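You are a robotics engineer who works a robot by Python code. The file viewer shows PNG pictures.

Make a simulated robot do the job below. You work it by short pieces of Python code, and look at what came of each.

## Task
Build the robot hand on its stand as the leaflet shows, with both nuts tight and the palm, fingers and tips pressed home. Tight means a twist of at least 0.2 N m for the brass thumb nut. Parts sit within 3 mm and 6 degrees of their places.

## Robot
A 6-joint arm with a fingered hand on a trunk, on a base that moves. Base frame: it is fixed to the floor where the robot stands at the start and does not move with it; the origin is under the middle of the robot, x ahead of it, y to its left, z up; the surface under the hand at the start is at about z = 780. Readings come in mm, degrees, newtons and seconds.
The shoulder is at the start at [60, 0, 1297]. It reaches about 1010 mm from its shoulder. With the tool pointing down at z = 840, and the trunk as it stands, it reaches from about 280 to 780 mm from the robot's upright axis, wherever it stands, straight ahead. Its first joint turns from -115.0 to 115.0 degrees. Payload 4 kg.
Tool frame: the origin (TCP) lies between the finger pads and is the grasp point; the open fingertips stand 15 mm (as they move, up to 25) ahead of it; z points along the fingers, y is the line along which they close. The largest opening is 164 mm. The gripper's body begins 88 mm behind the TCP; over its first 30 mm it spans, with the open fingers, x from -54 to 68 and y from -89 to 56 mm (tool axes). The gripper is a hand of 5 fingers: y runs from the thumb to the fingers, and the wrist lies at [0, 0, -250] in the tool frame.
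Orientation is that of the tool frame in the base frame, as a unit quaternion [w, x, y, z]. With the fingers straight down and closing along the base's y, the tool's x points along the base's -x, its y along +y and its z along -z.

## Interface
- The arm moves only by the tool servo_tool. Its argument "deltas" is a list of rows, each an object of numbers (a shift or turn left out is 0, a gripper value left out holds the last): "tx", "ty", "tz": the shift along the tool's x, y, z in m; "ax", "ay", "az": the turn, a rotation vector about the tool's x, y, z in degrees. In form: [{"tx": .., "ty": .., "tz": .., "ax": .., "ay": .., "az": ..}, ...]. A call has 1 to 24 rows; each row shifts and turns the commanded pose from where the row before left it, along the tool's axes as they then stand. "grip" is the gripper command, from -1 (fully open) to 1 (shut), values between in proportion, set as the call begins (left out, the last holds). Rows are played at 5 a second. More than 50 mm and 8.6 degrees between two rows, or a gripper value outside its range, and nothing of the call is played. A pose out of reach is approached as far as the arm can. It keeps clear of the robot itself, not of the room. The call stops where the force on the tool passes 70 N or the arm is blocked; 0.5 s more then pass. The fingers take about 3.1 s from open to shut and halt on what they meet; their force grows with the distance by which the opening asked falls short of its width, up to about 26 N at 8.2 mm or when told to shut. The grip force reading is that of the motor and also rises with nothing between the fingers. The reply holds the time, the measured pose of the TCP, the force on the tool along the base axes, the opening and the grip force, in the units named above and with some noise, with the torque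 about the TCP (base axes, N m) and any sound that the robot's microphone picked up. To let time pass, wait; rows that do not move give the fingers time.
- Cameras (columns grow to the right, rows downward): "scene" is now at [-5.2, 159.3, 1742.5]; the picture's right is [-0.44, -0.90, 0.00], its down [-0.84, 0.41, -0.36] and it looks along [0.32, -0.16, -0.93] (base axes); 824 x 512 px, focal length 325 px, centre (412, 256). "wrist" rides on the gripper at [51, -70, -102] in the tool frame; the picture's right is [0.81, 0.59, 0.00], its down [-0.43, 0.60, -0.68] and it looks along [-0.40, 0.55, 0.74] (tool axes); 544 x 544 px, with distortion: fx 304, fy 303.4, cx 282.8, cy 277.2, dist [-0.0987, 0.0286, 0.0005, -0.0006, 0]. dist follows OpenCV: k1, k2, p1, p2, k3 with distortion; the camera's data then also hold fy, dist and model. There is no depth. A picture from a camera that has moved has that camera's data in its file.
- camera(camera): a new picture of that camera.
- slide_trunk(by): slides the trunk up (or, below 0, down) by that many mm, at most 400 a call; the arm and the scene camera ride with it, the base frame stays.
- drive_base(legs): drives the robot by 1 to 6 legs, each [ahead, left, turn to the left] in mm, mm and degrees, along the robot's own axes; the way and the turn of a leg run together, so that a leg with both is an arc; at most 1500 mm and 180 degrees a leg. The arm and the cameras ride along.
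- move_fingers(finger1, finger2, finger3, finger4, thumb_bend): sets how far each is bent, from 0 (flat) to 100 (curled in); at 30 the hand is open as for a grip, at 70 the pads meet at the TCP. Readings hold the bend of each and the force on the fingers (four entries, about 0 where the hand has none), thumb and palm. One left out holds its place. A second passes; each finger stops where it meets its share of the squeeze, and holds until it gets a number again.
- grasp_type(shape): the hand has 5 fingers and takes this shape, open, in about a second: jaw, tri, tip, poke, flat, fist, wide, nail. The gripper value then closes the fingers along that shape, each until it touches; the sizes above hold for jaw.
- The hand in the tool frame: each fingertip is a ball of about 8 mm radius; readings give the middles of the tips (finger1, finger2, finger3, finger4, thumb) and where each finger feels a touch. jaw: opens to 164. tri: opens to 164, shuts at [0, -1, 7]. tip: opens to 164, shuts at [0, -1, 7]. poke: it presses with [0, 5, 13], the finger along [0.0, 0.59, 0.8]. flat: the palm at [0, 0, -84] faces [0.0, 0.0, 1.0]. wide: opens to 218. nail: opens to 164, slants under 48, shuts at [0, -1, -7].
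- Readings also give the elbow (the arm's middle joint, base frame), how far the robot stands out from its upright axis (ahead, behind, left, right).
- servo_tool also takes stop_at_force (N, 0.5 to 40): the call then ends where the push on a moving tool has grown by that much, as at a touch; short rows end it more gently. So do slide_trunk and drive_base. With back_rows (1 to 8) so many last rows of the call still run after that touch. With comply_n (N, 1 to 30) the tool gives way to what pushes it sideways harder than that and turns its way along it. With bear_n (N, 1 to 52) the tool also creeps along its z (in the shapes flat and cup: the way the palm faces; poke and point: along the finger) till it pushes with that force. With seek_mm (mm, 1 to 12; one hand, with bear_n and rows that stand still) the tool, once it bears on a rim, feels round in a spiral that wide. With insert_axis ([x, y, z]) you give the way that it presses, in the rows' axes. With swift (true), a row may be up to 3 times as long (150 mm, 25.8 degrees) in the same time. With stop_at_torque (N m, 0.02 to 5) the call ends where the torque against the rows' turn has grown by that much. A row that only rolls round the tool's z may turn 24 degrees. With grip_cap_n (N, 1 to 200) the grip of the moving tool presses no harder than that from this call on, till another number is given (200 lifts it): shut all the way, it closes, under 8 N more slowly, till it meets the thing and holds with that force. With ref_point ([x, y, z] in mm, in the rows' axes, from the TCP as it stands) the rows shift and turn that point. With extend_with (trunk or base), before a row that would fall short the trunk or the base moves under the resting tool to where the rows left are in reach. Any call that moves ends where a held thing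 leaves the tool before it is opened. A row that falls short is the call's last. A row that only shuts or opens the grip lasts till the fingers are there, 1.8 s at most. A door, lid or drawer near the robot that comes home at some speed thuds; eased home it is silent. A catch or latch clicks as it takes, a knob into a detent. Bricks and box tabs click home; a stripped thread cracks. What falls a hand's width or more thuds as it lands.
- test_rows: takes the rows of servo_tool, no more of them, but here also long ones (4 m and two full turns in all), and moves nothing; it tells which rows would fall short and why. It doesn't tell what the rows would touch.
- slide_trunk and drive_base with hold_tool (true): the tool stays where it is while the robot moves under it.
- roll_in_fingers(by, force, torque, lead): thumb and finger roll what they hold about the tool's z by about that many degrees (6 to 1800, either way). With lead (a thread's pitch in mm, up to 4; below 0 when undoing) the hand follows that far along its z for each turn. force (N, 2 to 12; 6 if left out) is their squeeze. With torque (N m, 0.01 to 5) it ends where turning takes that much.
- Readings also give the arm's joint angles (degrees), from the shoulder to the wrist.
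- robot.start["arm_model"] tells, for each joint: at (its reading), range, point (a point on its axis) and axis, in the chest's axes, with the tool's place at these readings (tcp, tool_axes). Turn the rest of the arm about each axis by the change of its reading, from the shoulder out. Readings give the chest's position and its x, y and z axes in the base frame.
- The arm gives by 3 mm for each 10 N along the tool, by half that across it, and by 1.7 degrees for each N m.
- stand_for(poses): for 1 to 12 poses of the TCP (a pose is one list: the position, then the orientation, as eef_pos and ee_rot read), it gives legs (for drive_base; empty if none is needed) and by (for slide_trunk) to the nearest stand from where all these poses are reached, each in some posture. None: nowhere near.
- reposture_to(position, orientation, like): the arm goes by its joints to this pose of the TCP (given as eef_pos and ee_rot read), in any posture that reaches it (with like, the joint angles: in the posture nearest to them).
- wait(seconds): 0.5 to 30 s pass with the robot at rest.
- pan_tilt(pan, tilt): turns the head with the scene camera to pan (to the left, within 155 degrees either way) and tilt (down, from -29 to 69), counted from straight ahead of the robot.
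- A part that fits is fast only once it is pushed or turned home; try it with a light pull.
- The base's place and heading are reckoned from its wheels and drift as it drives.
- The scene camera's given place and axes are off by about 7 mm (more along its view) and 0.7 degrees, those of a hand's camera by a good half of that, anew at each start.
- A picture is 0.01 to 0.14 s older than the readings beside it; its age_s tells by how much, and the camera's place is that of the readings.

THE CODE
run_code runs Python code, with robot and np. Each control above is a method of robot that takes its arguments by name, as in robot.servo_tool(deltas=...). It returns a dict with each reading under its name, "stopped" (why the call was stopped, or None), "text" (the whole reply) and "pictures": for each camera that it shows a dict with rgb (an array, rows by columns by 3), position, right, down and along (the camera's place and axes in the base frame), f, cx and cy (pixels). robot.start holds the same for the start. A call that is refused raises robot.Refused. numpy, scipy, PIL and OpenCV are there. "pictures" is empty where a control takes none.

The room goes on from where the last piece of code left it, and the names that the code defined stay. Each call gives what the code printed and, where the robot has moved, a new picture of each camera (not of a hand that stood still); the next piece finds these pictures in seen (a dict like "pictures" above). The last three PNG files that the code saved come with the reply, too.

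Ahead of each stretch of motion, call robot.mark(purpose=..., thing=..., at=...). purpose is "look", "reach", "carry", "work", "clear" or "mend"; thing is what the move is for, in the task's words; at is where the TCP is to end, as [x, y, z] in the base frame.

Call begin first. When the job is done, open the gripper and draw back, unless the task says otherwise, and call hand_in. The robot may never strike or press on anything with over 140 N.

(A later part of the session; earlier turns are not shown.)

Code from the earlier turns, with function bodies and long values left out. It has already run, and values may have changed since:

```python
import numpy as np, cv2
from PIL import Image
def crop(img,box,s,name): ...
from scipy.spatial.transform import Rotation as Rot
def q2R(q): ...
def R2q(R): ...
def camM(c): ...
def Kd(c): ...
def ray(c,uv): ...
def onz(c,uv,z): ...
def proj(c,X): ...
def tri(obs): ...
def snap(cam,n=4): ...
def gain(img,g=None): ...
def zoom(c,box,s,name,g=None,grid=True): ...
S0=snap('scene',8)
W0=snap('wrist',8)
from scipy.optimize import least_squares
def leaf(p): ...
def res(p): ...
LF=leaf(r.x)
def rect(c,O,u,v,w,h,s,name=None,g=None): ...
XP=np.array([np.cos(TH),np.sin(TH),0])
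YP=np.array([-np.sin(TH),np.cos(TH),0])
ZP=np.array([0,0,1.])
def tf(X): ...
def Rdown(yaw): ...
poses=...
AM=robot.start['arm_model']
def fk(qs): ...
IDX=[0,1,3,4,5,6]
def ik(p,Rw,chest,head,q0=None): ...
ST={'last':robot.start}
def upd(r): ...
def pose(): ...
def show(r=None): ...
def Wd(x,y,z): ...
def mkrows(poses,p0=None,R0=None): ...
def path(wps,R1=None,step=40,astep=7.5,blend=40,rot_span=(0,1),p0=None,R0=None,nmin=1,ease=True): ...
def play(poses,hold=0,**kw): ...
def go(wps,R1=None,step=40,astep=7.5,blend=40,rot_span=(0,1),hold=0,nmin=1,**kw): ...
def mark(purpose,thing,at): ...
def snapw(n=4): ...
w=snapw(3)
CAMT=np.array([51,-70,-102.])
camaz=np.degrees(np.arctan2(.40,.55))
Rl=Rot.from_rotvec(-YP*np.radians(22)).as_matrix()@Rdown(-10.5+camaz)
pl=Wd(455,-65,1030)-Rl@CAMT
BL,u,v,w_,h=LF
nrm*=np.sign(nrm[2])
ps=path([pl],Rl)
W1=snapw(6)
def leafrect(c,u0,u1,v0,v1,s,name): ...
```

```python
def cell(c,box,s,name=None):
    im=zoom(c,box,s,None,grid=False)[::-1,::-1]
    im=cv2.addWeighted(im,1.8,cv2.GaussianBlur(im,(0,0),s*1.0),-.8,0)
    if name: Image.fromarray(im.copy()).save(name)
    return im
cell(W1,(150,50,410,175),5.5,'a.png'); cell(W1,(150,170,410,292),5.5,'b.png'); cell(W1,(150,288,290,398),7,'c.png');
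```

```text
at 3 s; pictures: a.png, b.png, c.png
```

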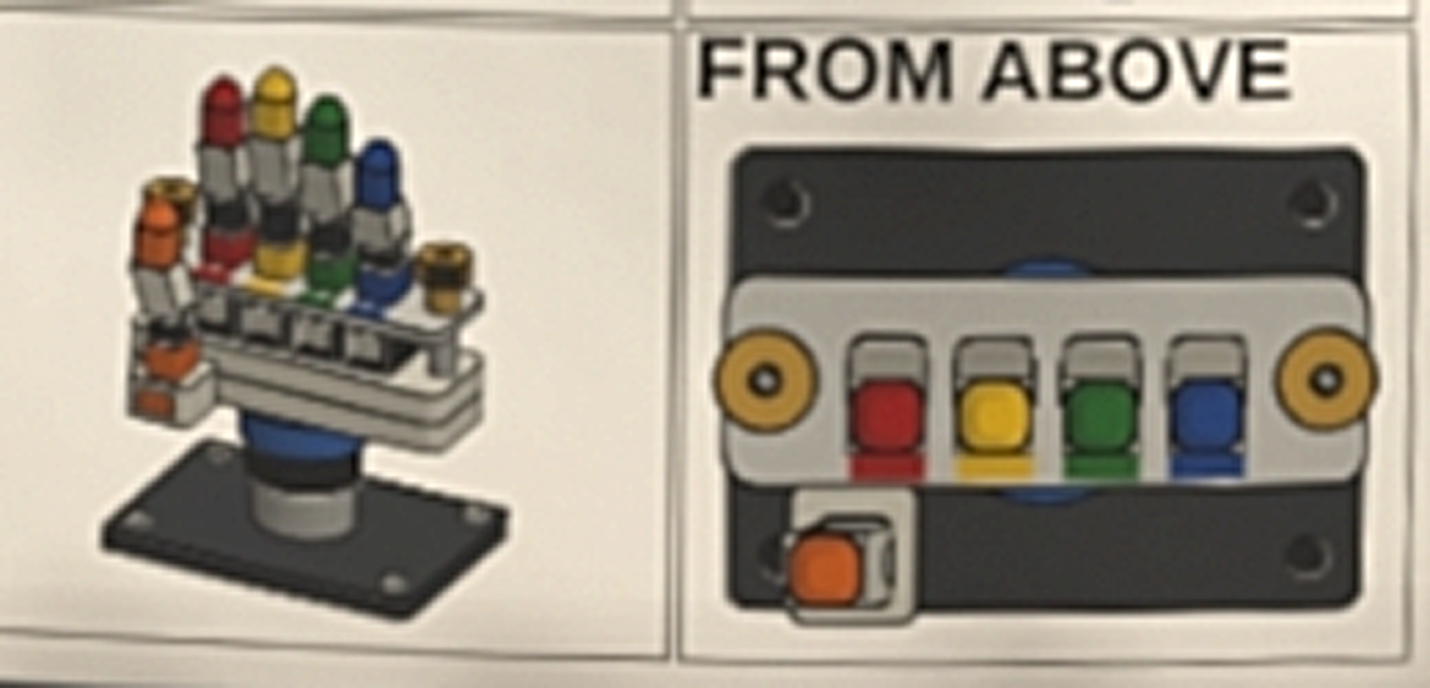

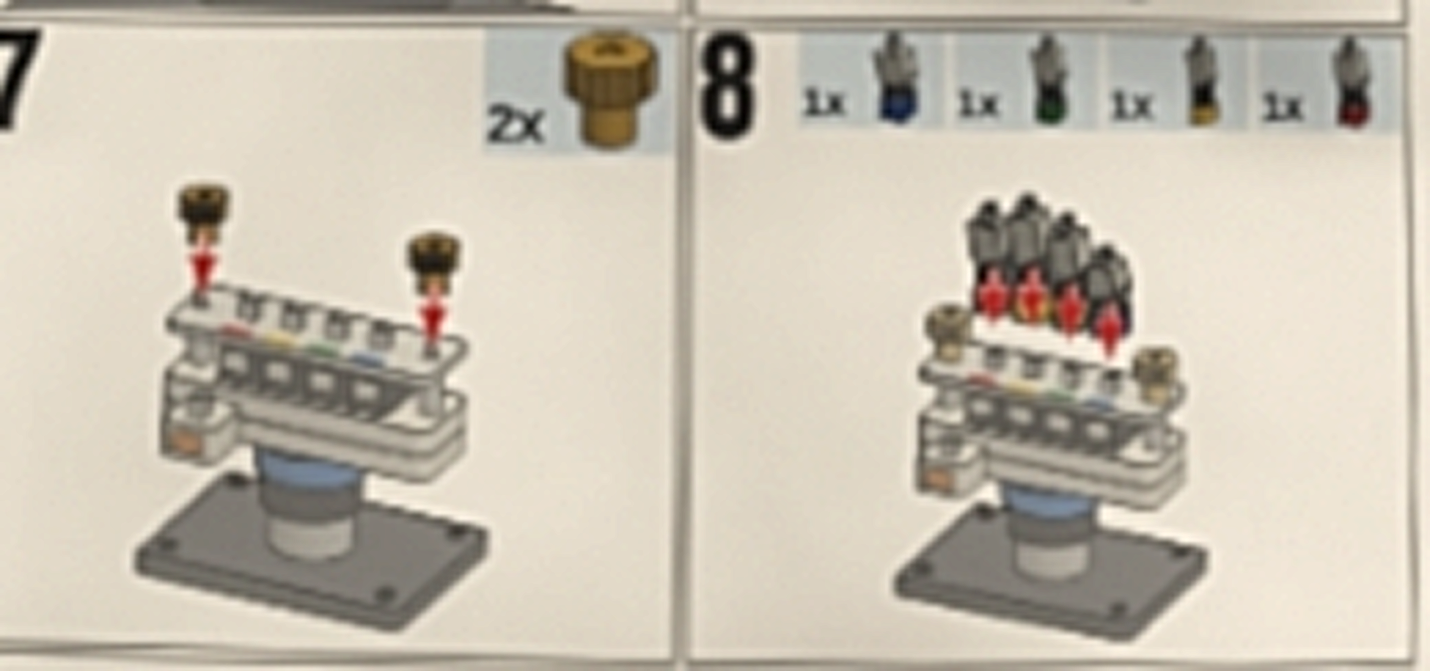

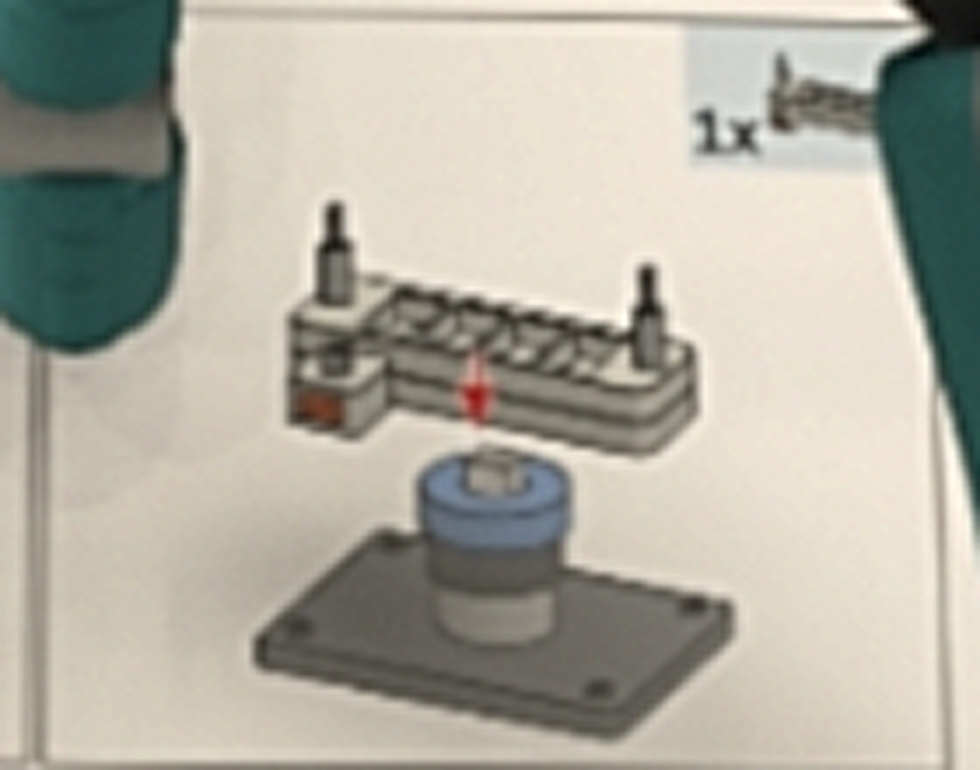

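```python
p,R=pose()
mark('look','leaflet',p+np.array([30,212,0]))
r=upd(robot.drive_base(legs=[[30,212,0]])); show(r); print(r['robot x, y, heading'],r['chest position'],r['joint angles'])
W2=snapw(6); S1=snap('scene',8)
```

```text
t 5.5 pos [581.8, 43.0, 968.5] tf [564.2 148.3 968.5] q [0.177, 0.521, 0.832, 0.07] F [0.7, 0.0, -0.1] T [0.0, 0.01, 0.02] open 164.2 gf 0.2 ff [0.0, 0.0, 0.1, 0.0, 0.1, 0.1] stopped None
[27.5, 209.7, 0.1] [32.3, 211.4, 1295.7] [20.8, 35.5, 0.0, 122.2, 82.0, 3.9, -127.9]
at 5 s; pictures: scene, wrist
```

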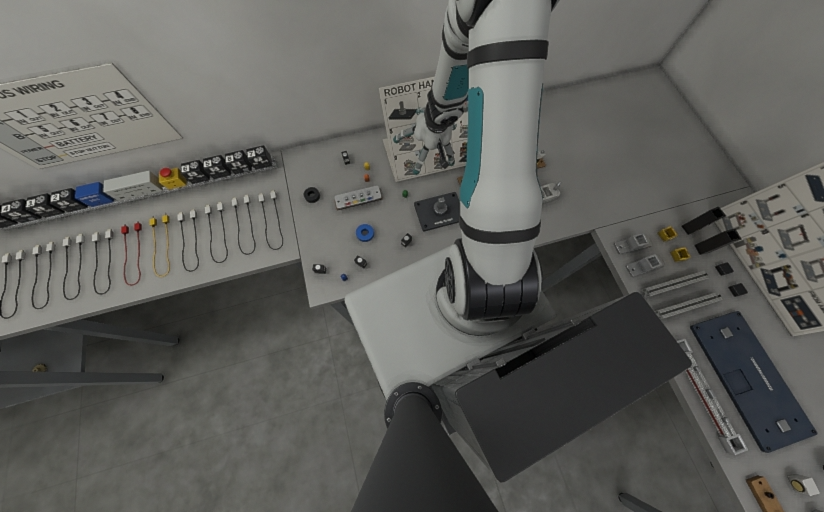

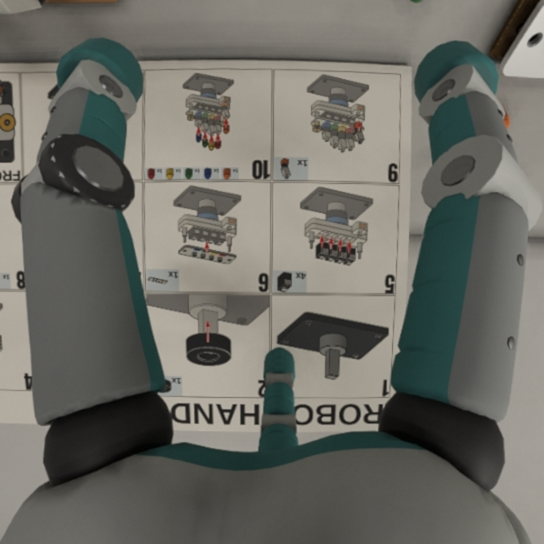

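```python
cell(W2,(140,62,405,186),5.5,'a.png'); cell(W2,(140,180,405,297),5.5,'b.png'); cell(W2,(140,290,405,402),5.5,'c.png');
```

```text
at 5 s; pictures: a.png, b.png, c.png
```

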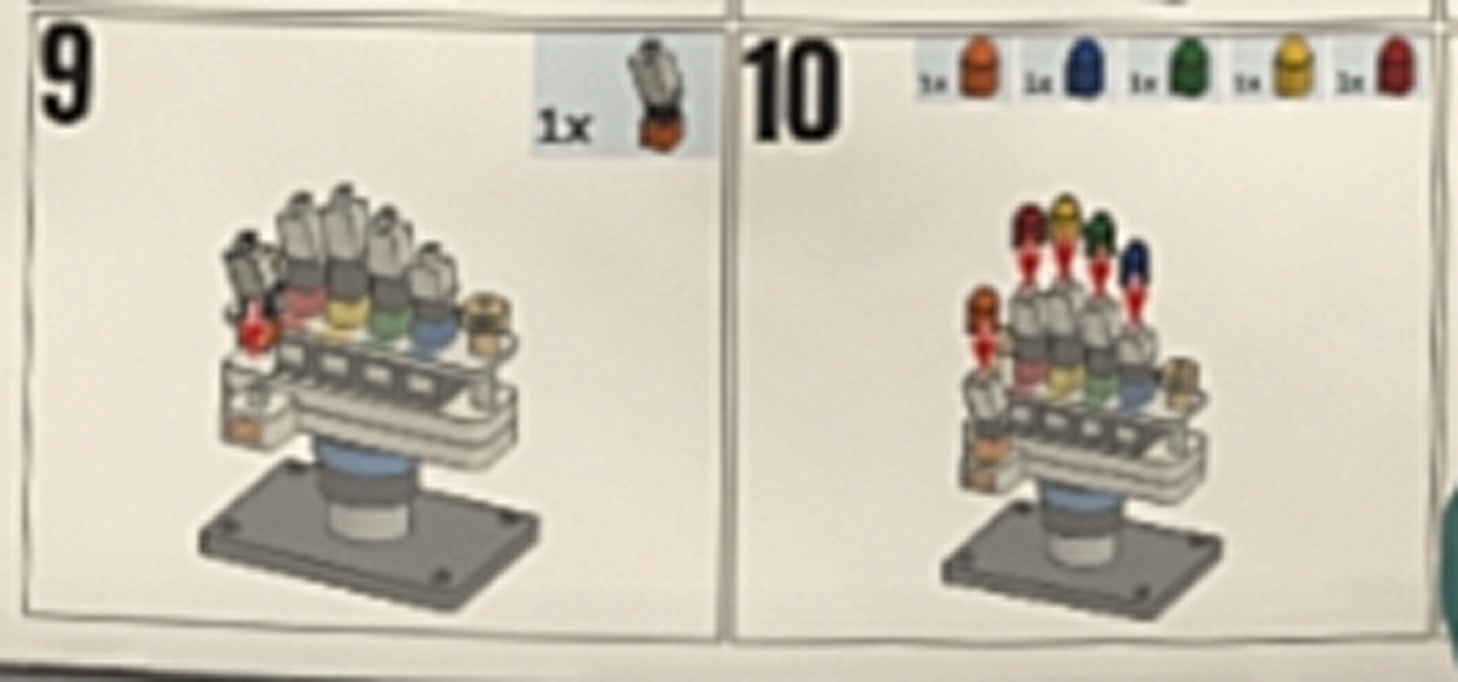

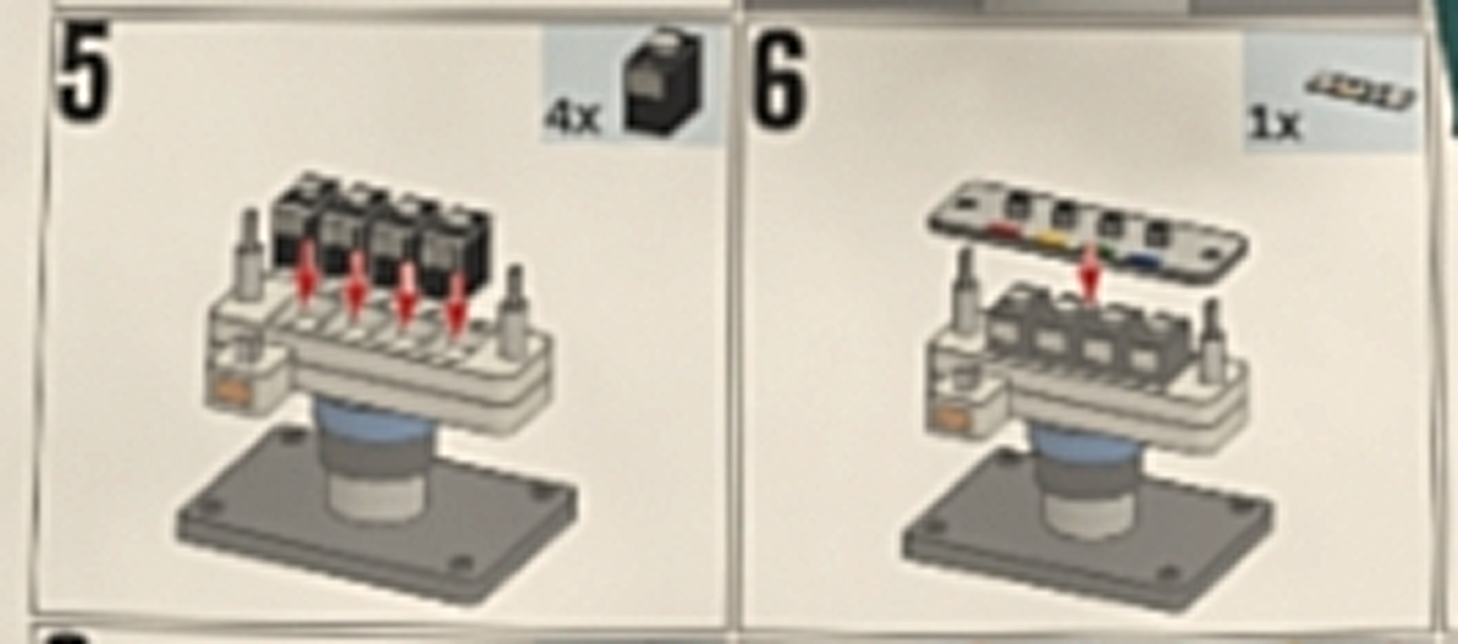

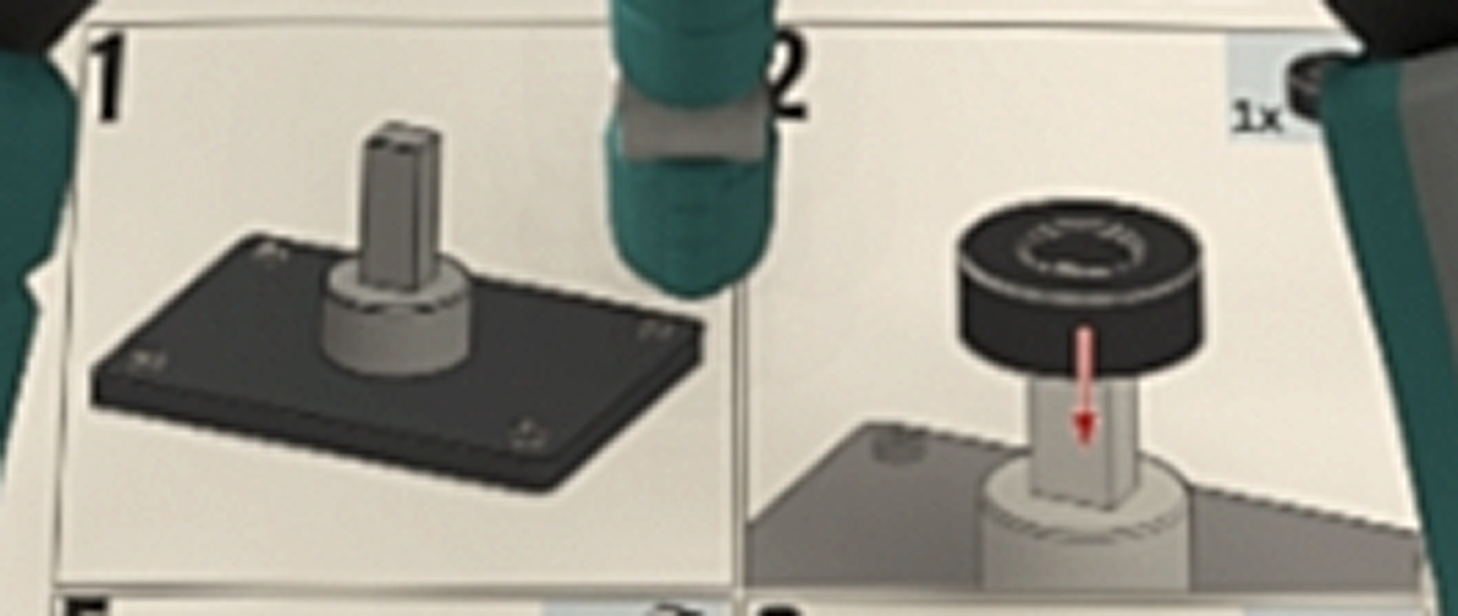

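```python
R0d=Rdown(-10.5)
print(onz(S1,(311,193.5),800),onz(S0,(248,211.5),800))
wp=Wd(490,215,960)
ps=path([wp],R0d); print(robot.test_rows(deltas=mkrows(ps))['text'])
mark('reach','black ring',[700,418,792])
r=go([wp],R0d); print(r['joint angles'])
W3=snapw(6)
zoom(W3,(130,0,430,300),3.5,'a.png');
```

```text
[704.49645362 417.41359995 800.        ] [699.70569179 414.48450048 800.        ]
every row is in reach
fingertips at the last pose, as now bent (base frame): [[510.0, 212.0, 953.0], [603.0, 161.0, 954.0], [584.0, 57.0, 954.0], [478.0, 44.0, 953.0], [433.0, 139.0, 953.0]]
t 7.8 pos [521.5, 122.7, 959.7] tf [490.4 215.7 959.7] q [0.002, 0.769, 0.639, 0.001] F [-0.2, -0.5, -0.2] T [0.0, 0.03, -0.02] open 164.2 gf 0.1 ff [0.0, 0.0, 0.1, 0.1, 0.0, 0.0] stopped None
[11.8, 35.2, 0.0, 120.4, 0.2, 24.2, -1.3]
at 8 s; pictures: scene, wrist, a.png
```

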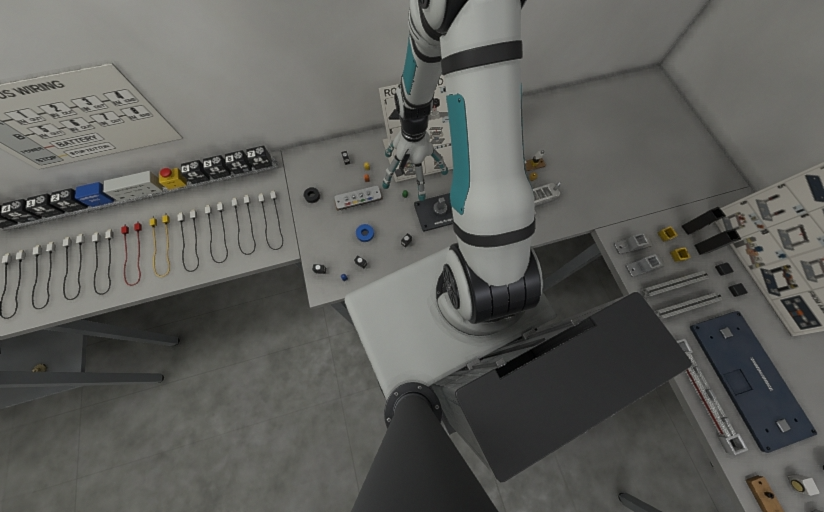

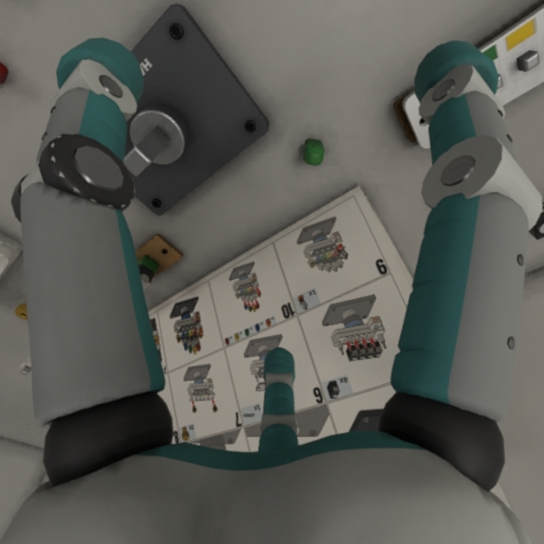

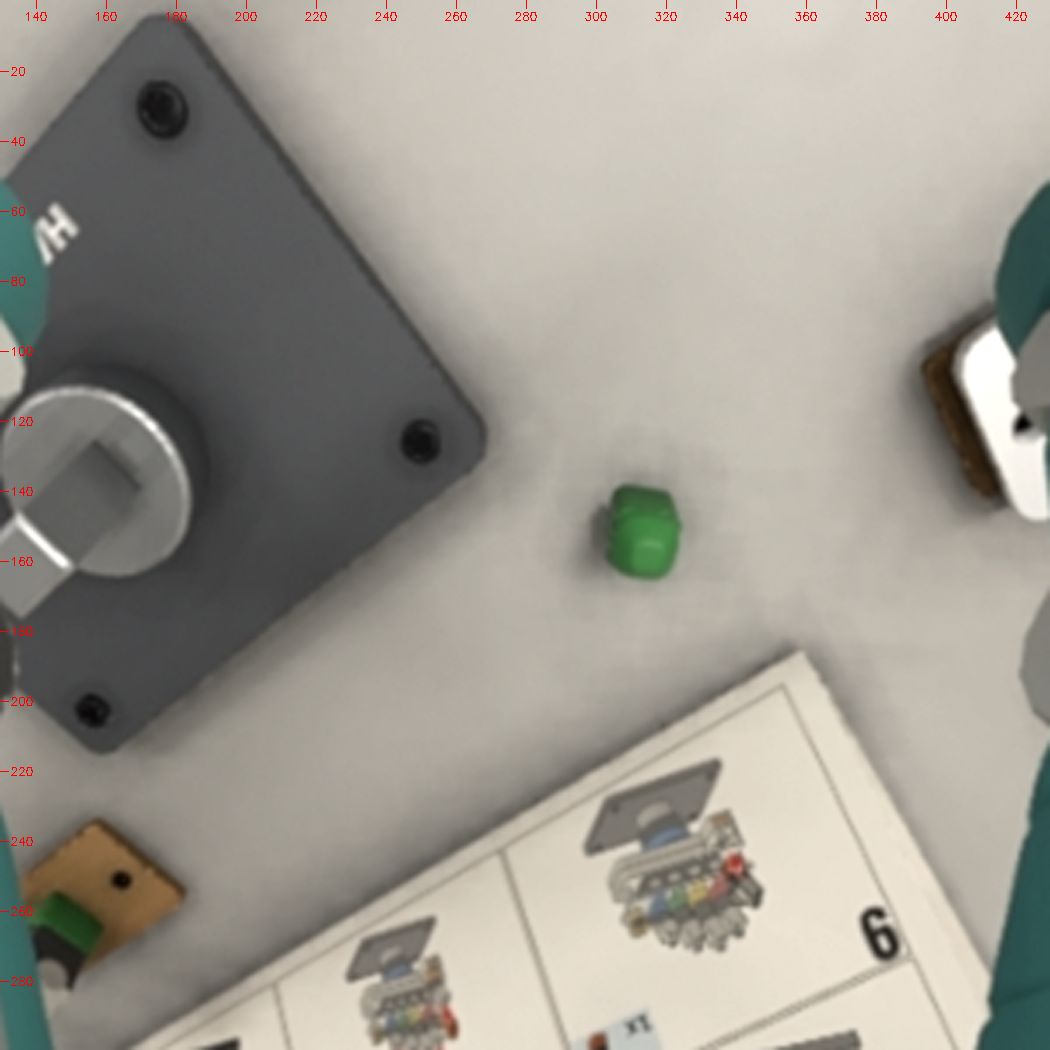

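```python
def G(op): return float(np.clip(1-2*op/164.,-1,1))
hv=np.array([698,416,885.])
r=go([Wd(545,400,945),hv],R0d,blend=80,grip=G(115)); print(r['joint angles'],r['fingertips'],r['bend'])
W4=snapw(6)
zoom(W4,(160,60,400,300),4,'a.png');
```

```text
t 11.1 pos [697.9, 417.2, 886.1] tf [610.2 537.4 886.1] q [-0.001, 0.769, 0.639, -0.002] F [-0.4, 0.9, 0.8] T [0.0, 0.03, -0.03] open 114.6 gf 0.0 ff [0.0, 0.0, 0.1, 0.0, 0.0, 0.0] stopped None
[-18.6, 65.2, 0.0, 72.2, 0.1, 42.6, 29.1] [[61.5, -20.1, 5.5], [38.9, 52.7, 6.5], [-37.4, 53.1, 7.3], [-61.8, -20.3, 6.2], [0.2, -65.2, 6.6]] [42.0, 42.0, 42.0, 42.0, 42.0]
at 11 s; pictures: scene, wrist, a.png
```

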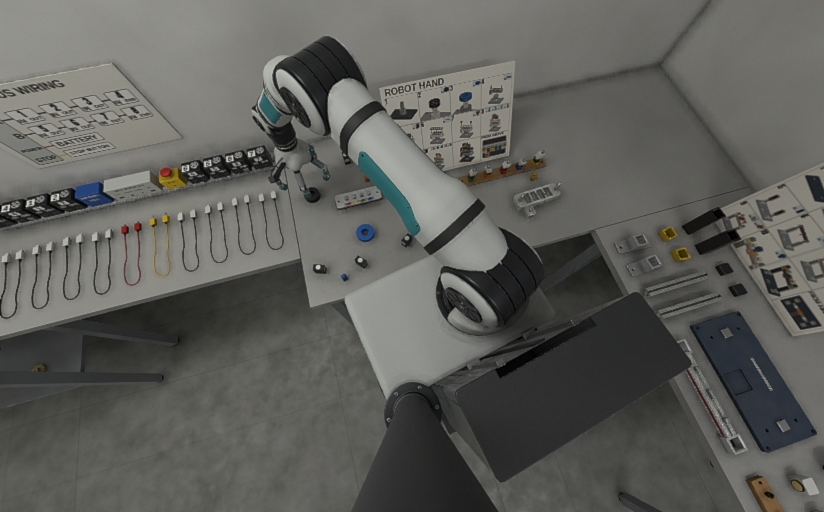

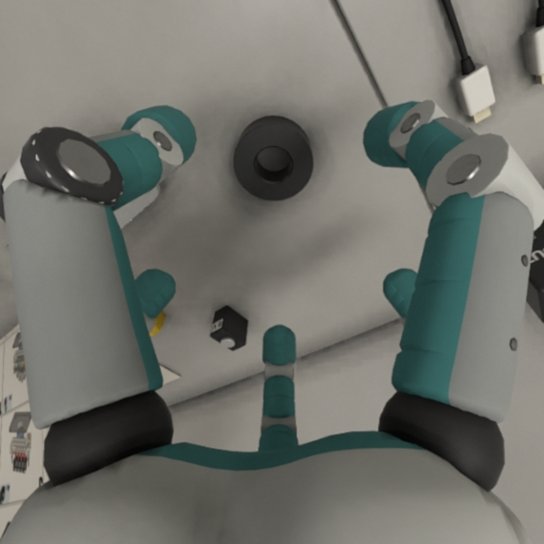

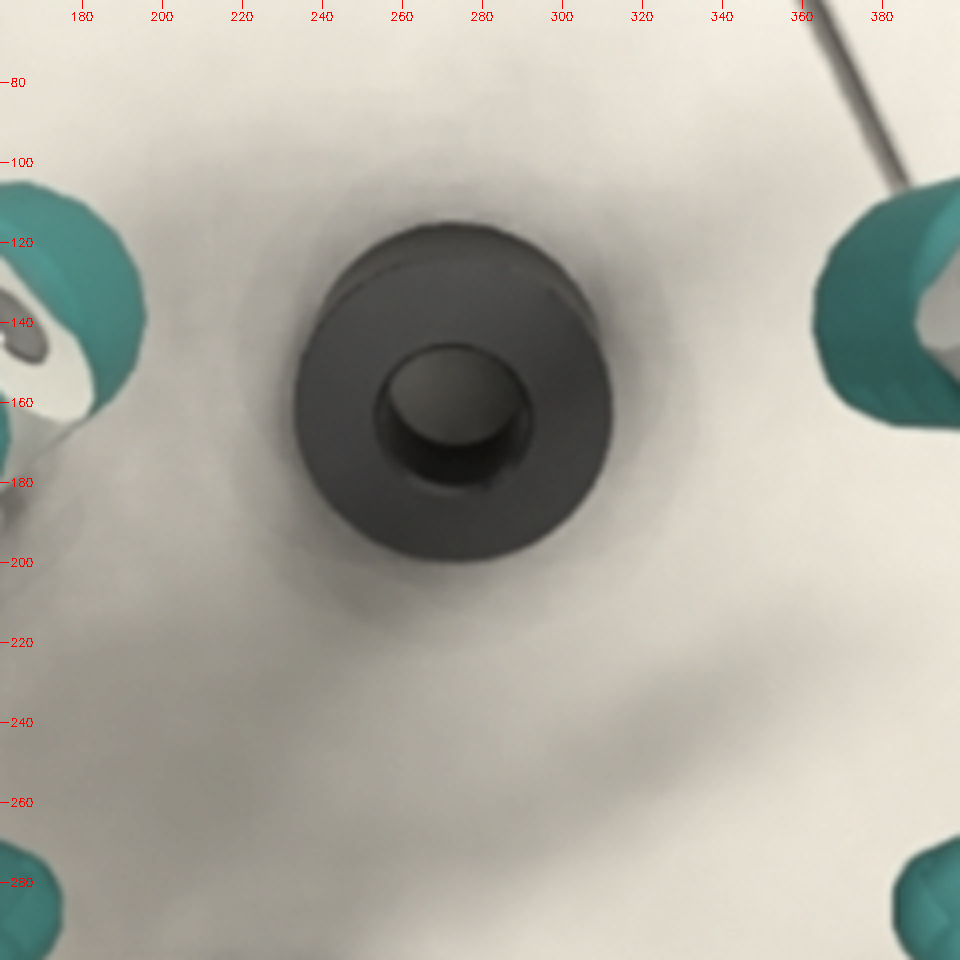

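```python
L=[robot.camera(camera='wrist')['pictures']['wrist'] for i in range(6)]
for l in L: print(l['position'],l['along'],l['right'])
def ortho(c,cx,cy,z,half,s,name=None,g=None,st=10,marks=()):
    # top view in table frame: up = +x', left = +y'
    hx,hy=(half,half) if np.isscalar(half) else half
    O=Wd(cx+hx,cy+hy,z)
    im=rect(c,O,-YP,-XP,2*hy,2*hx,s,None,g).copy()
    for y in np.arange(np.ceil((cy-hy)/st)*st,cy+hy,st):
        X=int(round((cy+hy-y)*s)); cv2.line(im,(X,0),(X,8),(255,0,0),1); cv2.putText(im,'%d'%y,(X-12,20),0,.38,(255,0,0),1)
        for x in np.arange(np.ceil((cx-hx)/st)*st,cx+hx,st):
            Y=int(round((cx+hx-x)*s)); cv2.circle(im,(X,Y),1,(0,255,255),-1)
    for x in np.arange(np.ceil((cx-hx)/st)*st,cx+hx,st):
        Y=int(round((cx+hx-x)*s)); cv2.line(im,(0,Y),(8,Y),(255,0,0),1); cv2.putText(im,'%d'%x,(10,Y+4),0,.38,(255,0,0),1)
    for m in marks:
        m=np.array(m,float)
        if m.ndim==1: cv2.drawMarker(im,(int(round((cy+hy-m[1])*s)),int(round((cx+hx-m[0])*s))),(255,0,255),cv2.MARKER_CROSS,14,1)
        else: cv2.polylines(im,[np.round(np.c_[(cy+hy-m[:,1])*s,(cx+hx-m[:,0])*s]*16).astype(np.int32)],True,(255,0,255),1,cv2.LINE_AA,4)
    if name: Image.fromarray(im).save(name)
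    return im
ortho(W4,612,540,800,40,10,'a.png',g=3)
p,R=pose(); print('cam in tool',R.T@(W4['position']-p)); print((R.T@camM(W4)).round(4))
p0=np.array(robot.start['eef_pos']);R0=q2R(robot.start['ee_rot']); print(R0.T@(W0['position']-p0)); print((R0.T@camM(W0)).round(4))
im=zoom(W4,(100,90,460,380),3.4,None)
for t in ST['last']['fingertips']:
    uv=proj(W4,p+R@np.array(t)); print(uv); cv2.drawMarker(im,(int((uv[0]-100+.5)*3.4),int((uv[1]-90+.5)*3.4)),(255,0,0))
Image.fromarray(im).save('b.png')
```

```text
[638.2 479.9 987.4] [ 0.4624 -0.4924 -0.7374] [ 0.726   0.6876 -0.0038]
[638.2 479.9 987.4] [ 0.4624 -0.4924 -0.7374] [ 0.726   0.6876 -0.0038]
[638.2 479.9 987.4] [ 0.4624 -0.4924 -0.7374] [ 0.726   0.6876 -0.0038]
[638.2 479.9 987.4] [ 0.4624 -0.4924 -0.7374] [ 0.726   0.6876 -0.0038]
[638.2 479.9 987.4] [ 0.4624 -0.4924 -0.7374] [ 0.726   0.6876 -0.0038]
[638.2 479.9 987.4] [ 0.4624 -0.4924 -0.7374] [ 0.726   0.6876 -0.0038]
cam in tool [  50.52705087  -70.58545815 -101.10282008]
[[ 0.8089 -0.4326 -0.3981]
 [ 0.5879  0.5952  0.5478]
 [-0.     -0.6771  0.7359]]
[  50.16059948  -70.7002606  -100.8997394 ]
[[ 8.096e-01 -4.318e-01 -3.976e-01]
 [ 5.870e-01  5.954e-01  5.487e-01]
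 [-2.000e-04 -6.776e-01  7.355e-01]]
[394.20386464 141.9698391 ]
[407.31787204 288.16987745]
[285.41560948 340.54130681]
[161.37634689 288.82094766]
[174.59327453 139.42617564]
at 11 s; pictures: a.png, b.png
```

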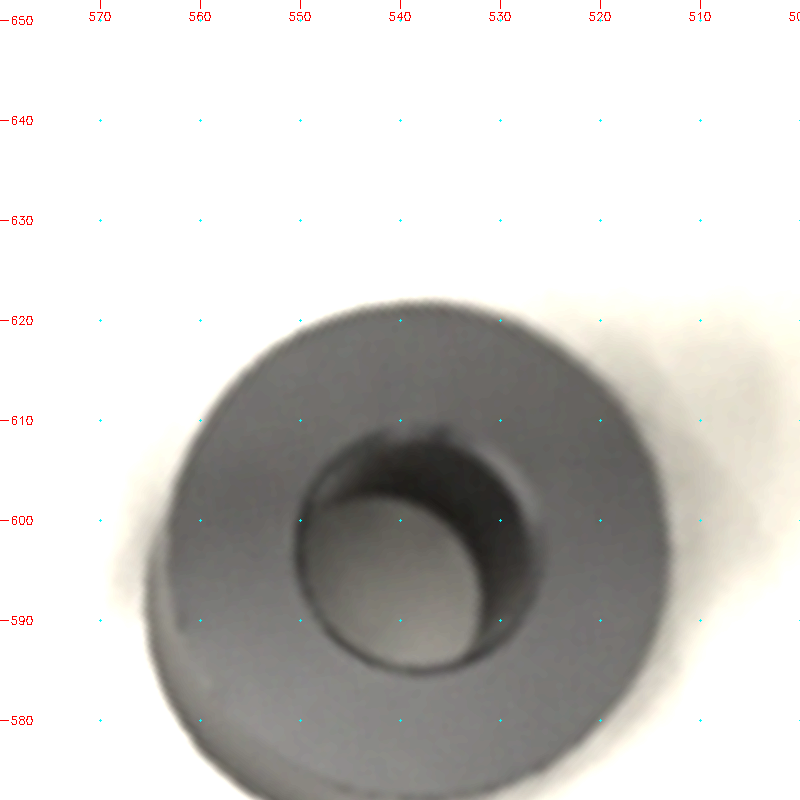

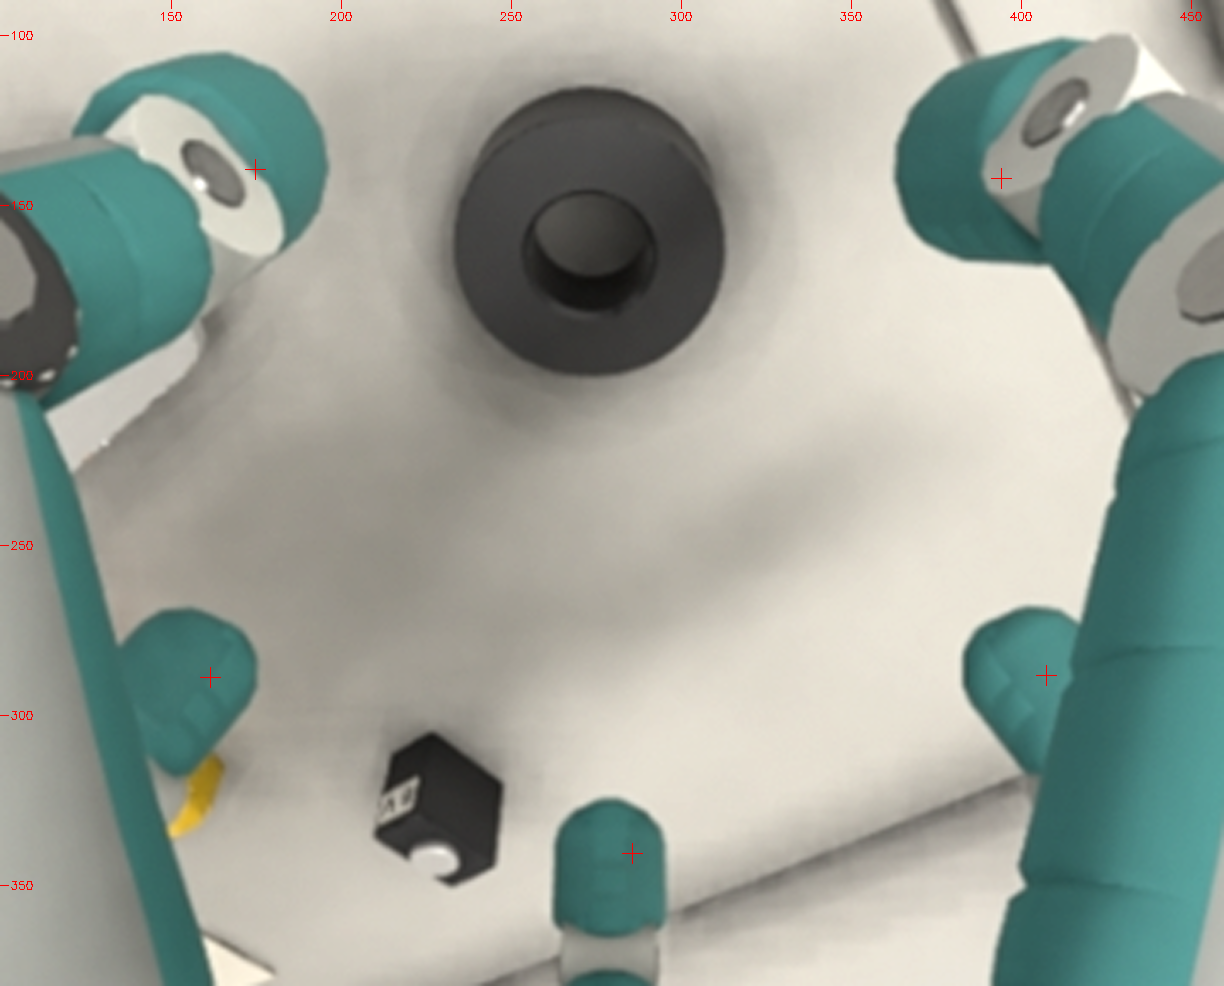

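```python
from scipy.ndimage import map_coordinates, gaussian_filter
HS=[]  # samples of cam in tool
def addsample(r,c=None):
    c=c or r.get('pictures',{}).get('wrist')
    if c is None or 'eef_pos' not in r: return
    p=np.array(r['eef_pos']);R=q2R(r['ee_rot']); HS.append((R.T@(np.array(c['position'])-p),R.T@camM(c)))
addsample(robot.start); addsample(ST['last'],W4); print(ST['last']['pictures'].keys())
def nomcam():
    return np.mean([h[0] for h in HS],0),Rot.from_matrix(np.array([h[1] for h in HS])).mean().as_matrix()
def toolcam(c,t,Rc):
    d=dict(c); d['position']=t; d['right'],d['down'],d['along']=Rc[:,0],Rc[:,1],Rc[:,2]; return d
def tipedges(c,cent,rad,a0,a1,n=14):
    f=c['rgb'].astype(float); teal=(f[...,1]-f[...,0])/(f.sum(2)/3+10); out=[]
    for a in np.radians(np.linspace(a0,a1,n)):
        rs=np.arange(rad*.6,rad*1.5,.1); u=cent[0]+rs*np.cos(a); v=cent[1]+rs*np.sin(a)
        pr=map_coordinates(gaussian_filter(f[...,0],.5),[v,u],order=1); g=np.gradient(pr); g=gaussian_filter(g,4)
        i=np.argmax(g); out.append((u[i],v[i]))
    return np.array(out)
E=[]
angs=np.radians([-18,54,126,198,270])
def tippos(i,op): return np.array([(op/2+8)*np.cos(angs[i]),(op/2+8)*np.sin(angs[i]),6.8])
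E+=[(0,114.7,tipedges(W4,(389,139),26,100,240)),(4,114.7,tipedges(W4,(169,133),27,-85,45)),(1,114.7,tipedges(W4,(402,287),19,160,290)),(3,114.7,tipedges(W4,(156,287),19,-110,20)),(2,114.7,tipedges(W4,(279,341),16,-170,-10))]
E2=[(0,164.2,tipedges(W2,(454,78),38,185,300)),(4,164.2,tipedges(W2,(104,75),38,-130,-10)),(2,164.2,tipedges(W2,(279,362),15,-170,-10))]
im=zoom(W4,(100,90,460,380),3.4,None); im2=zoom(W2,(40,20,510,400),2.6,None)
for i,op,e in E:
    for u,v in e: cv2.circle(im,(int((u-100+.5)*3.4),int((v-90+.5)*3.4)),2,(255,0,0),-1)
for i,op,e in E2:
    for u,v in e: cv2.circle(im2,(int((u-40+.5)*2.6),int((v-20+.5)*2.6)),2,(255,0,0),-1)
Image.fromarray(im).save('a.png'); Image.fromarray(im2).save('b.png')
tN,RN=nomcam()
def tipres(x,rad,EE):
    c=toolcam(W4,tN+x[:3],RN@Rot.from_rotvec(np.radians(x[3:6])).as_matrix()); o=[]
    for i,op,e in EE:
        r=ray(c,e); d=tippos(i,op)-c['position']; o.append(np.linalg.norm(np.cross(r,d),axis=1)-rad)
    return np.concatenate(o)
f=least_squares(lambda x:np.r_[tipres(x,x[6],E+E2)/.3,x[:3]/4,x[3:6]/.6],np.r_[np.zeros(6),9.])
print(f.x.round(2),tipres(f.x,f.x[6],E+E2).std(),np.sqrt(np.diag(np.linalg.inv(f.jac.T@f.jac))).round(2))
print(tipres(f.x,f.x[6],E+E2).reshape(-1,14).round(1))
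```

```text
dict_keys([])
[ 0.37  0.18 -0.13 -0.27  0.83  0.08  9.45] 0.26051809237623375 [0.23 0.2  0.21 0.07 0.1  0.07 0.05]
[[ 0.1 -0.1 -0.1  0.  -0.  -0.3 -0.4 -0.3 -0.3 -0.1 -0.2  0.1  0.1  0.2]
 [ 0.4  0.2  0.4  0.2  0.2  0.2  0.   0.  -0.1 -0.2 -0.  -0.3 -0.1 -0. ]
 [-0.1 -0.2 -0.4 -0.2 -0.2 -0.2 -0.2 -0.4 -0.7 -0.4 -0.1  0.2  0.3  0.6]
 [ 0.4  0.1 -0.1 -0.4 -0.5 -0.5 -0.4 -0.1 -0.1 -0.   0.1 -0.1  0.   0.1]
 [ 0.6  0.4  0.3  0.2 -0.1 -0.1 -0.   0.  -0.2 -0.3  0.1  0.1  0.3  0.3]
 [ 0.5  0.4  0.4  0.2  0.2  0.  -0.  -0.1 -0.2 -0.1 -0.1 -0.1  0.  -0.1]
 [ 0.  -0.3 -0.3 -0.4 -0.3 -0.4 -0.4 -0.1 -0.1 -0.   0.1  0.1  0.3  0.4]
 [ 0.3  0.3  0.4  0.4 -0.1  0.3  0.4  0.2  0.  -0.1 -0.   0.2  0.2  0.2]]
at 11 s; pictures: a.png, b.png
```

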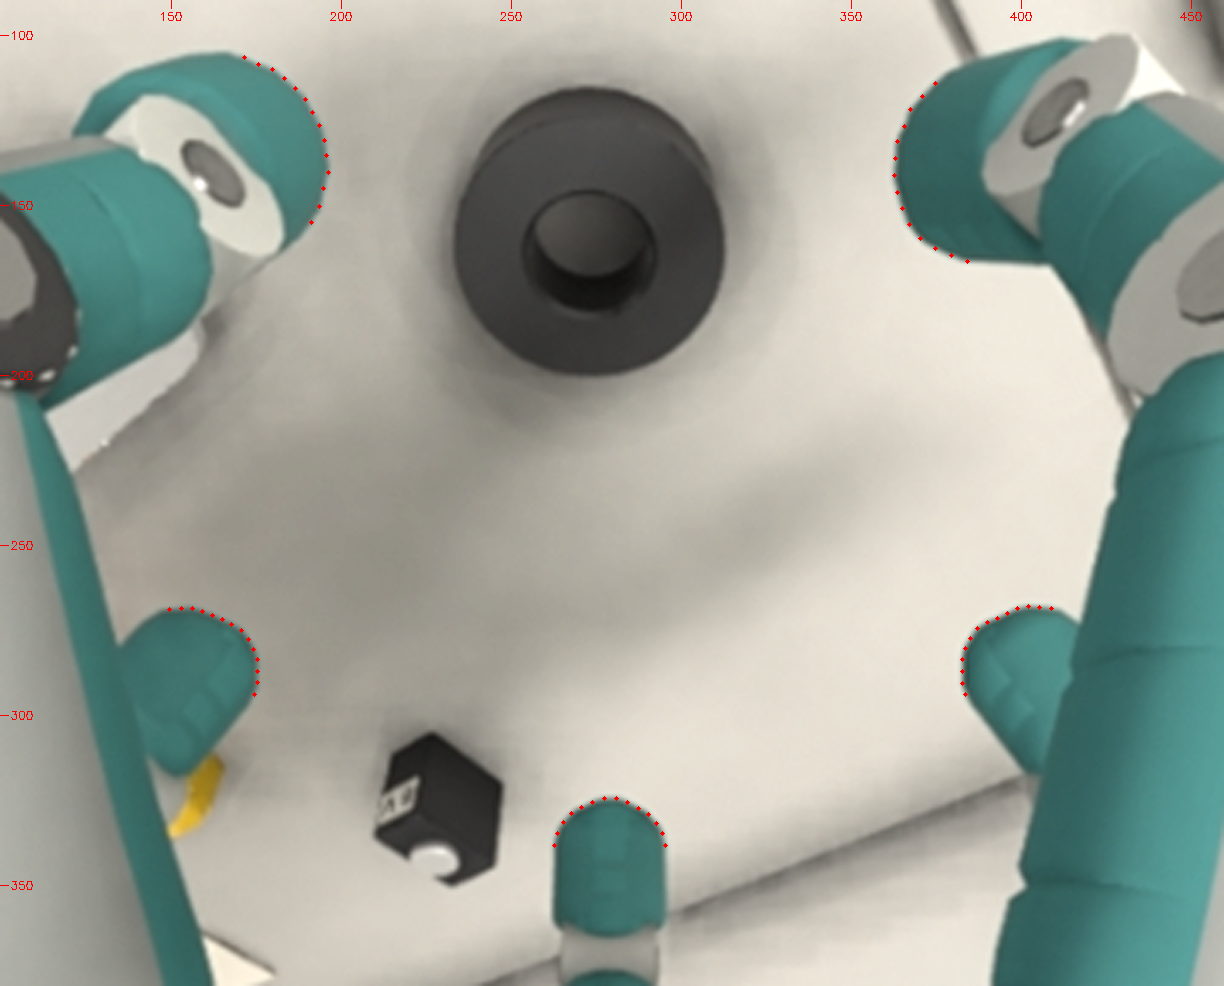

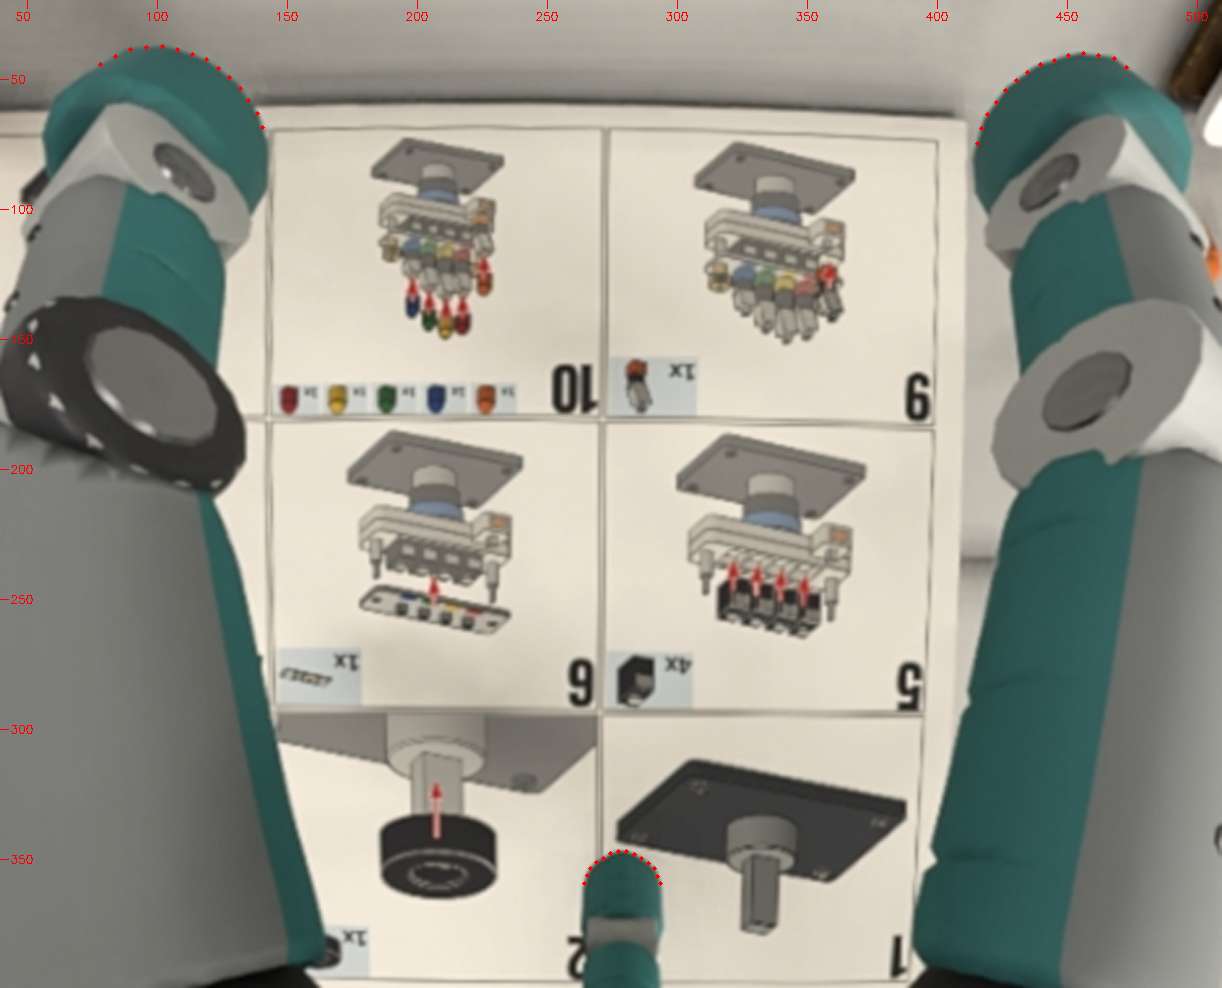

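```python
CAL=f.x[:6].copy()
def fix(c,x=None):
    x=CAL if x is None else x
    raw=c.get('raw') or {k:np.array(c[k]) for k in('position','right','down','along')}
    M=camM(raw); Rt=M@RN.T; d=dict(c); d['raw']=raw
    d['position']=raw['position']+Rt@x[:3]; M2=M@Rot.from_rotvec(np.radians(x[3:6])).as_matrix()
    d['right'],d['down'],d['along']=M2[:,0],M2[:,1],M2[:,2]; return d
def toolof(c):
    raw=c.get('raw') or c
    Rt=camM(raw)@RN.T; return np.array(raw['position'])-Rt@tN,Rt
def leafmatch(A,B,u0,u1,s=2.0):
    BL,u,v,w_,h=LF; O=BL+v*300+u*u0
    ims=[];
    for c in(A,B):
        im=rect(fix(c),O,u,-v,u1-u0,330,s); ims.append(im)
    sift=cv2.SIFT_create(contrastThreshold=.02)
    g=[cv2.cvtColor(i,cv2.COLOR_RGB2GRAY) for i in ims]
    k1,d1=sift.detectAndCompute(g[0],None);k2,d2=sift.detectAndCompute(g[1],None)
    m=[a for a,b in cv2.BFMatcher().knnMatch(d1,d2,k=2) if a.distance<.8*b.distance]
    a=np.array([k1[i.queryIdx].pt for i in m]);b=np.array([k2[i.trainIdx].pt for i in m])
    H,inl=cv2.findHomography(a,b,cv2.RANSAC,2.0); inl=inl.ravel()>0
    toX=lambda q:O+q[:,:1]/s*u-q[:,1:]/s*v
    print(len(m),inl.sum(),(b-a)[inl].mean(0)/s)
    return proj(fix(A),toX(a[inl])),proj(fix(B),toX(b[inl]))
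M01=leafmatch(W0,W1,100,440); M23=leafmatch(W2,W3,-20,300)
def planeres(A,B,M,pl,x):
    a,b=fix(A,x),fix(B,x)
    n=np.array([np.cos(pl[0])*np.sin(pl[1]),np.sin(pl[0])*np.sin(pl[1]),-np.cos(pl[1])])
    r=ray(b,M[1]); X=b['position']+r*((pl[2]-n@(b['position']-Wd(670,40,910)))/(r@n))[:,None]
    return (proj(a,X)-M[0]).ravel()
def allres(z,wt=1):
    return np.r_[planeres(W0,W1,M01,z[7:10],z)/.7,planeres(W2,W3,M23,z[10:13],z)/.7,wt*tipres(z,z[6],E+E2)/1.0,z[:3]/4,z[3:6]/.6]
z0=np.r_[CAL,9.45,-.18,1.05,0,-.18,1.05,0]
for wt in(0.01,1):
    g=least_squares(lambda z:allres(z,wt),z0,loss='soft_l1')
    print(g.x.round(2),np.degrees(g.x[[7,8,10,11]]).round(2),planeres(W0,W1,M01,g.x[7:10],g.x).std(),planeres(W2,W3,M23,g.x[10:13],g.x).std(),tipres(g.x,g.x[6],E+E2).std())
    print(np.sqrt(np.diag(np.linalg.inv(g.jac.T@g.jac))).round(2))
```

```text
206 130 [ 17.40891008 -11.88083649]
398 224 [9.18975248 0.94325396]
[  3.17  -4.46   1.56  -0.56   0.41   0.06  12.08  -0.2    1.05 -16.31
  -0.19   1.05 -16.81] [-11.17  59.9  -10.9   59.98] 0.19044927397748238 0.3264070345024345 2.277751209429658
[0.83 1.09 1.25 0.06 0.13 0.18 9.51 0.   0.   1.27 0.   0.   2.36]
[  2.69  -0.21  -1.5   -0.58   0.14  -0.07   9.18  -0.19   1.05 -21.
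  -0.18   1.04 -20.24] [-10.93  59.97 -10.58  59.79] 0.23106509448236165 0.3692797834381579 0.7626370347159142
[0.25 0.23 0.3  0.06 0.05 0.09 0.16 0.   0.   0.78 0.   0.   0.86]
at 11 s; pictures: none, as the robot has not moved
```

```python
CALB=np.array([3.17,-4.46,1.56,-.56,.41,.06])
for x in (np.zeros(6),CAL,CALB):
    print(tf(onz(fix(W4,x),(273,163.2),798)).round(1))
tgt=(onz(fix(W4,CAL),(273,163.2),798)+onz(fix(W4,CALB),(273,163.2),798))/2; tgt[2]=822
def sync():
    c=snapw(5); addsample(ST['last'],c)
    global tN,RN
    return c
mark('reach','black ring',[tgt[0],tgt[1],797])
r=go([tgt],R0d,step=22,grip=G(82)); print(r['fingertips'])
W5=sync()
zoom(W5,(140,100,420,380),3.6,'a.png');
```

```text
[596.7 538.4 798. ]
[599.4 540.4 798. ]
[594.3 541.8 798. ]
t 12.2 pos [686.0, 421.5, 821.0] tf [597.7 539.5 821. ] q [-0.001, 0.769, 0.639, -0.003] F [0.0, -0.1, 0.9] T [0.01, 0.02, 0.02] open 83.9 gf 2.3 ff [0.0, 0.0, 0.0, 0.0, 0.0, 0.0] stopped None
[[47.7, -14.7, 6.0], [28.0, 38.9, 5.8], [-29.1, 39.4, 5.9], [-47.4, -15.7, 5.7], [0.1, -49.3, 6.1]]
at 12 s; pictures: scene, wrist, a.png
```

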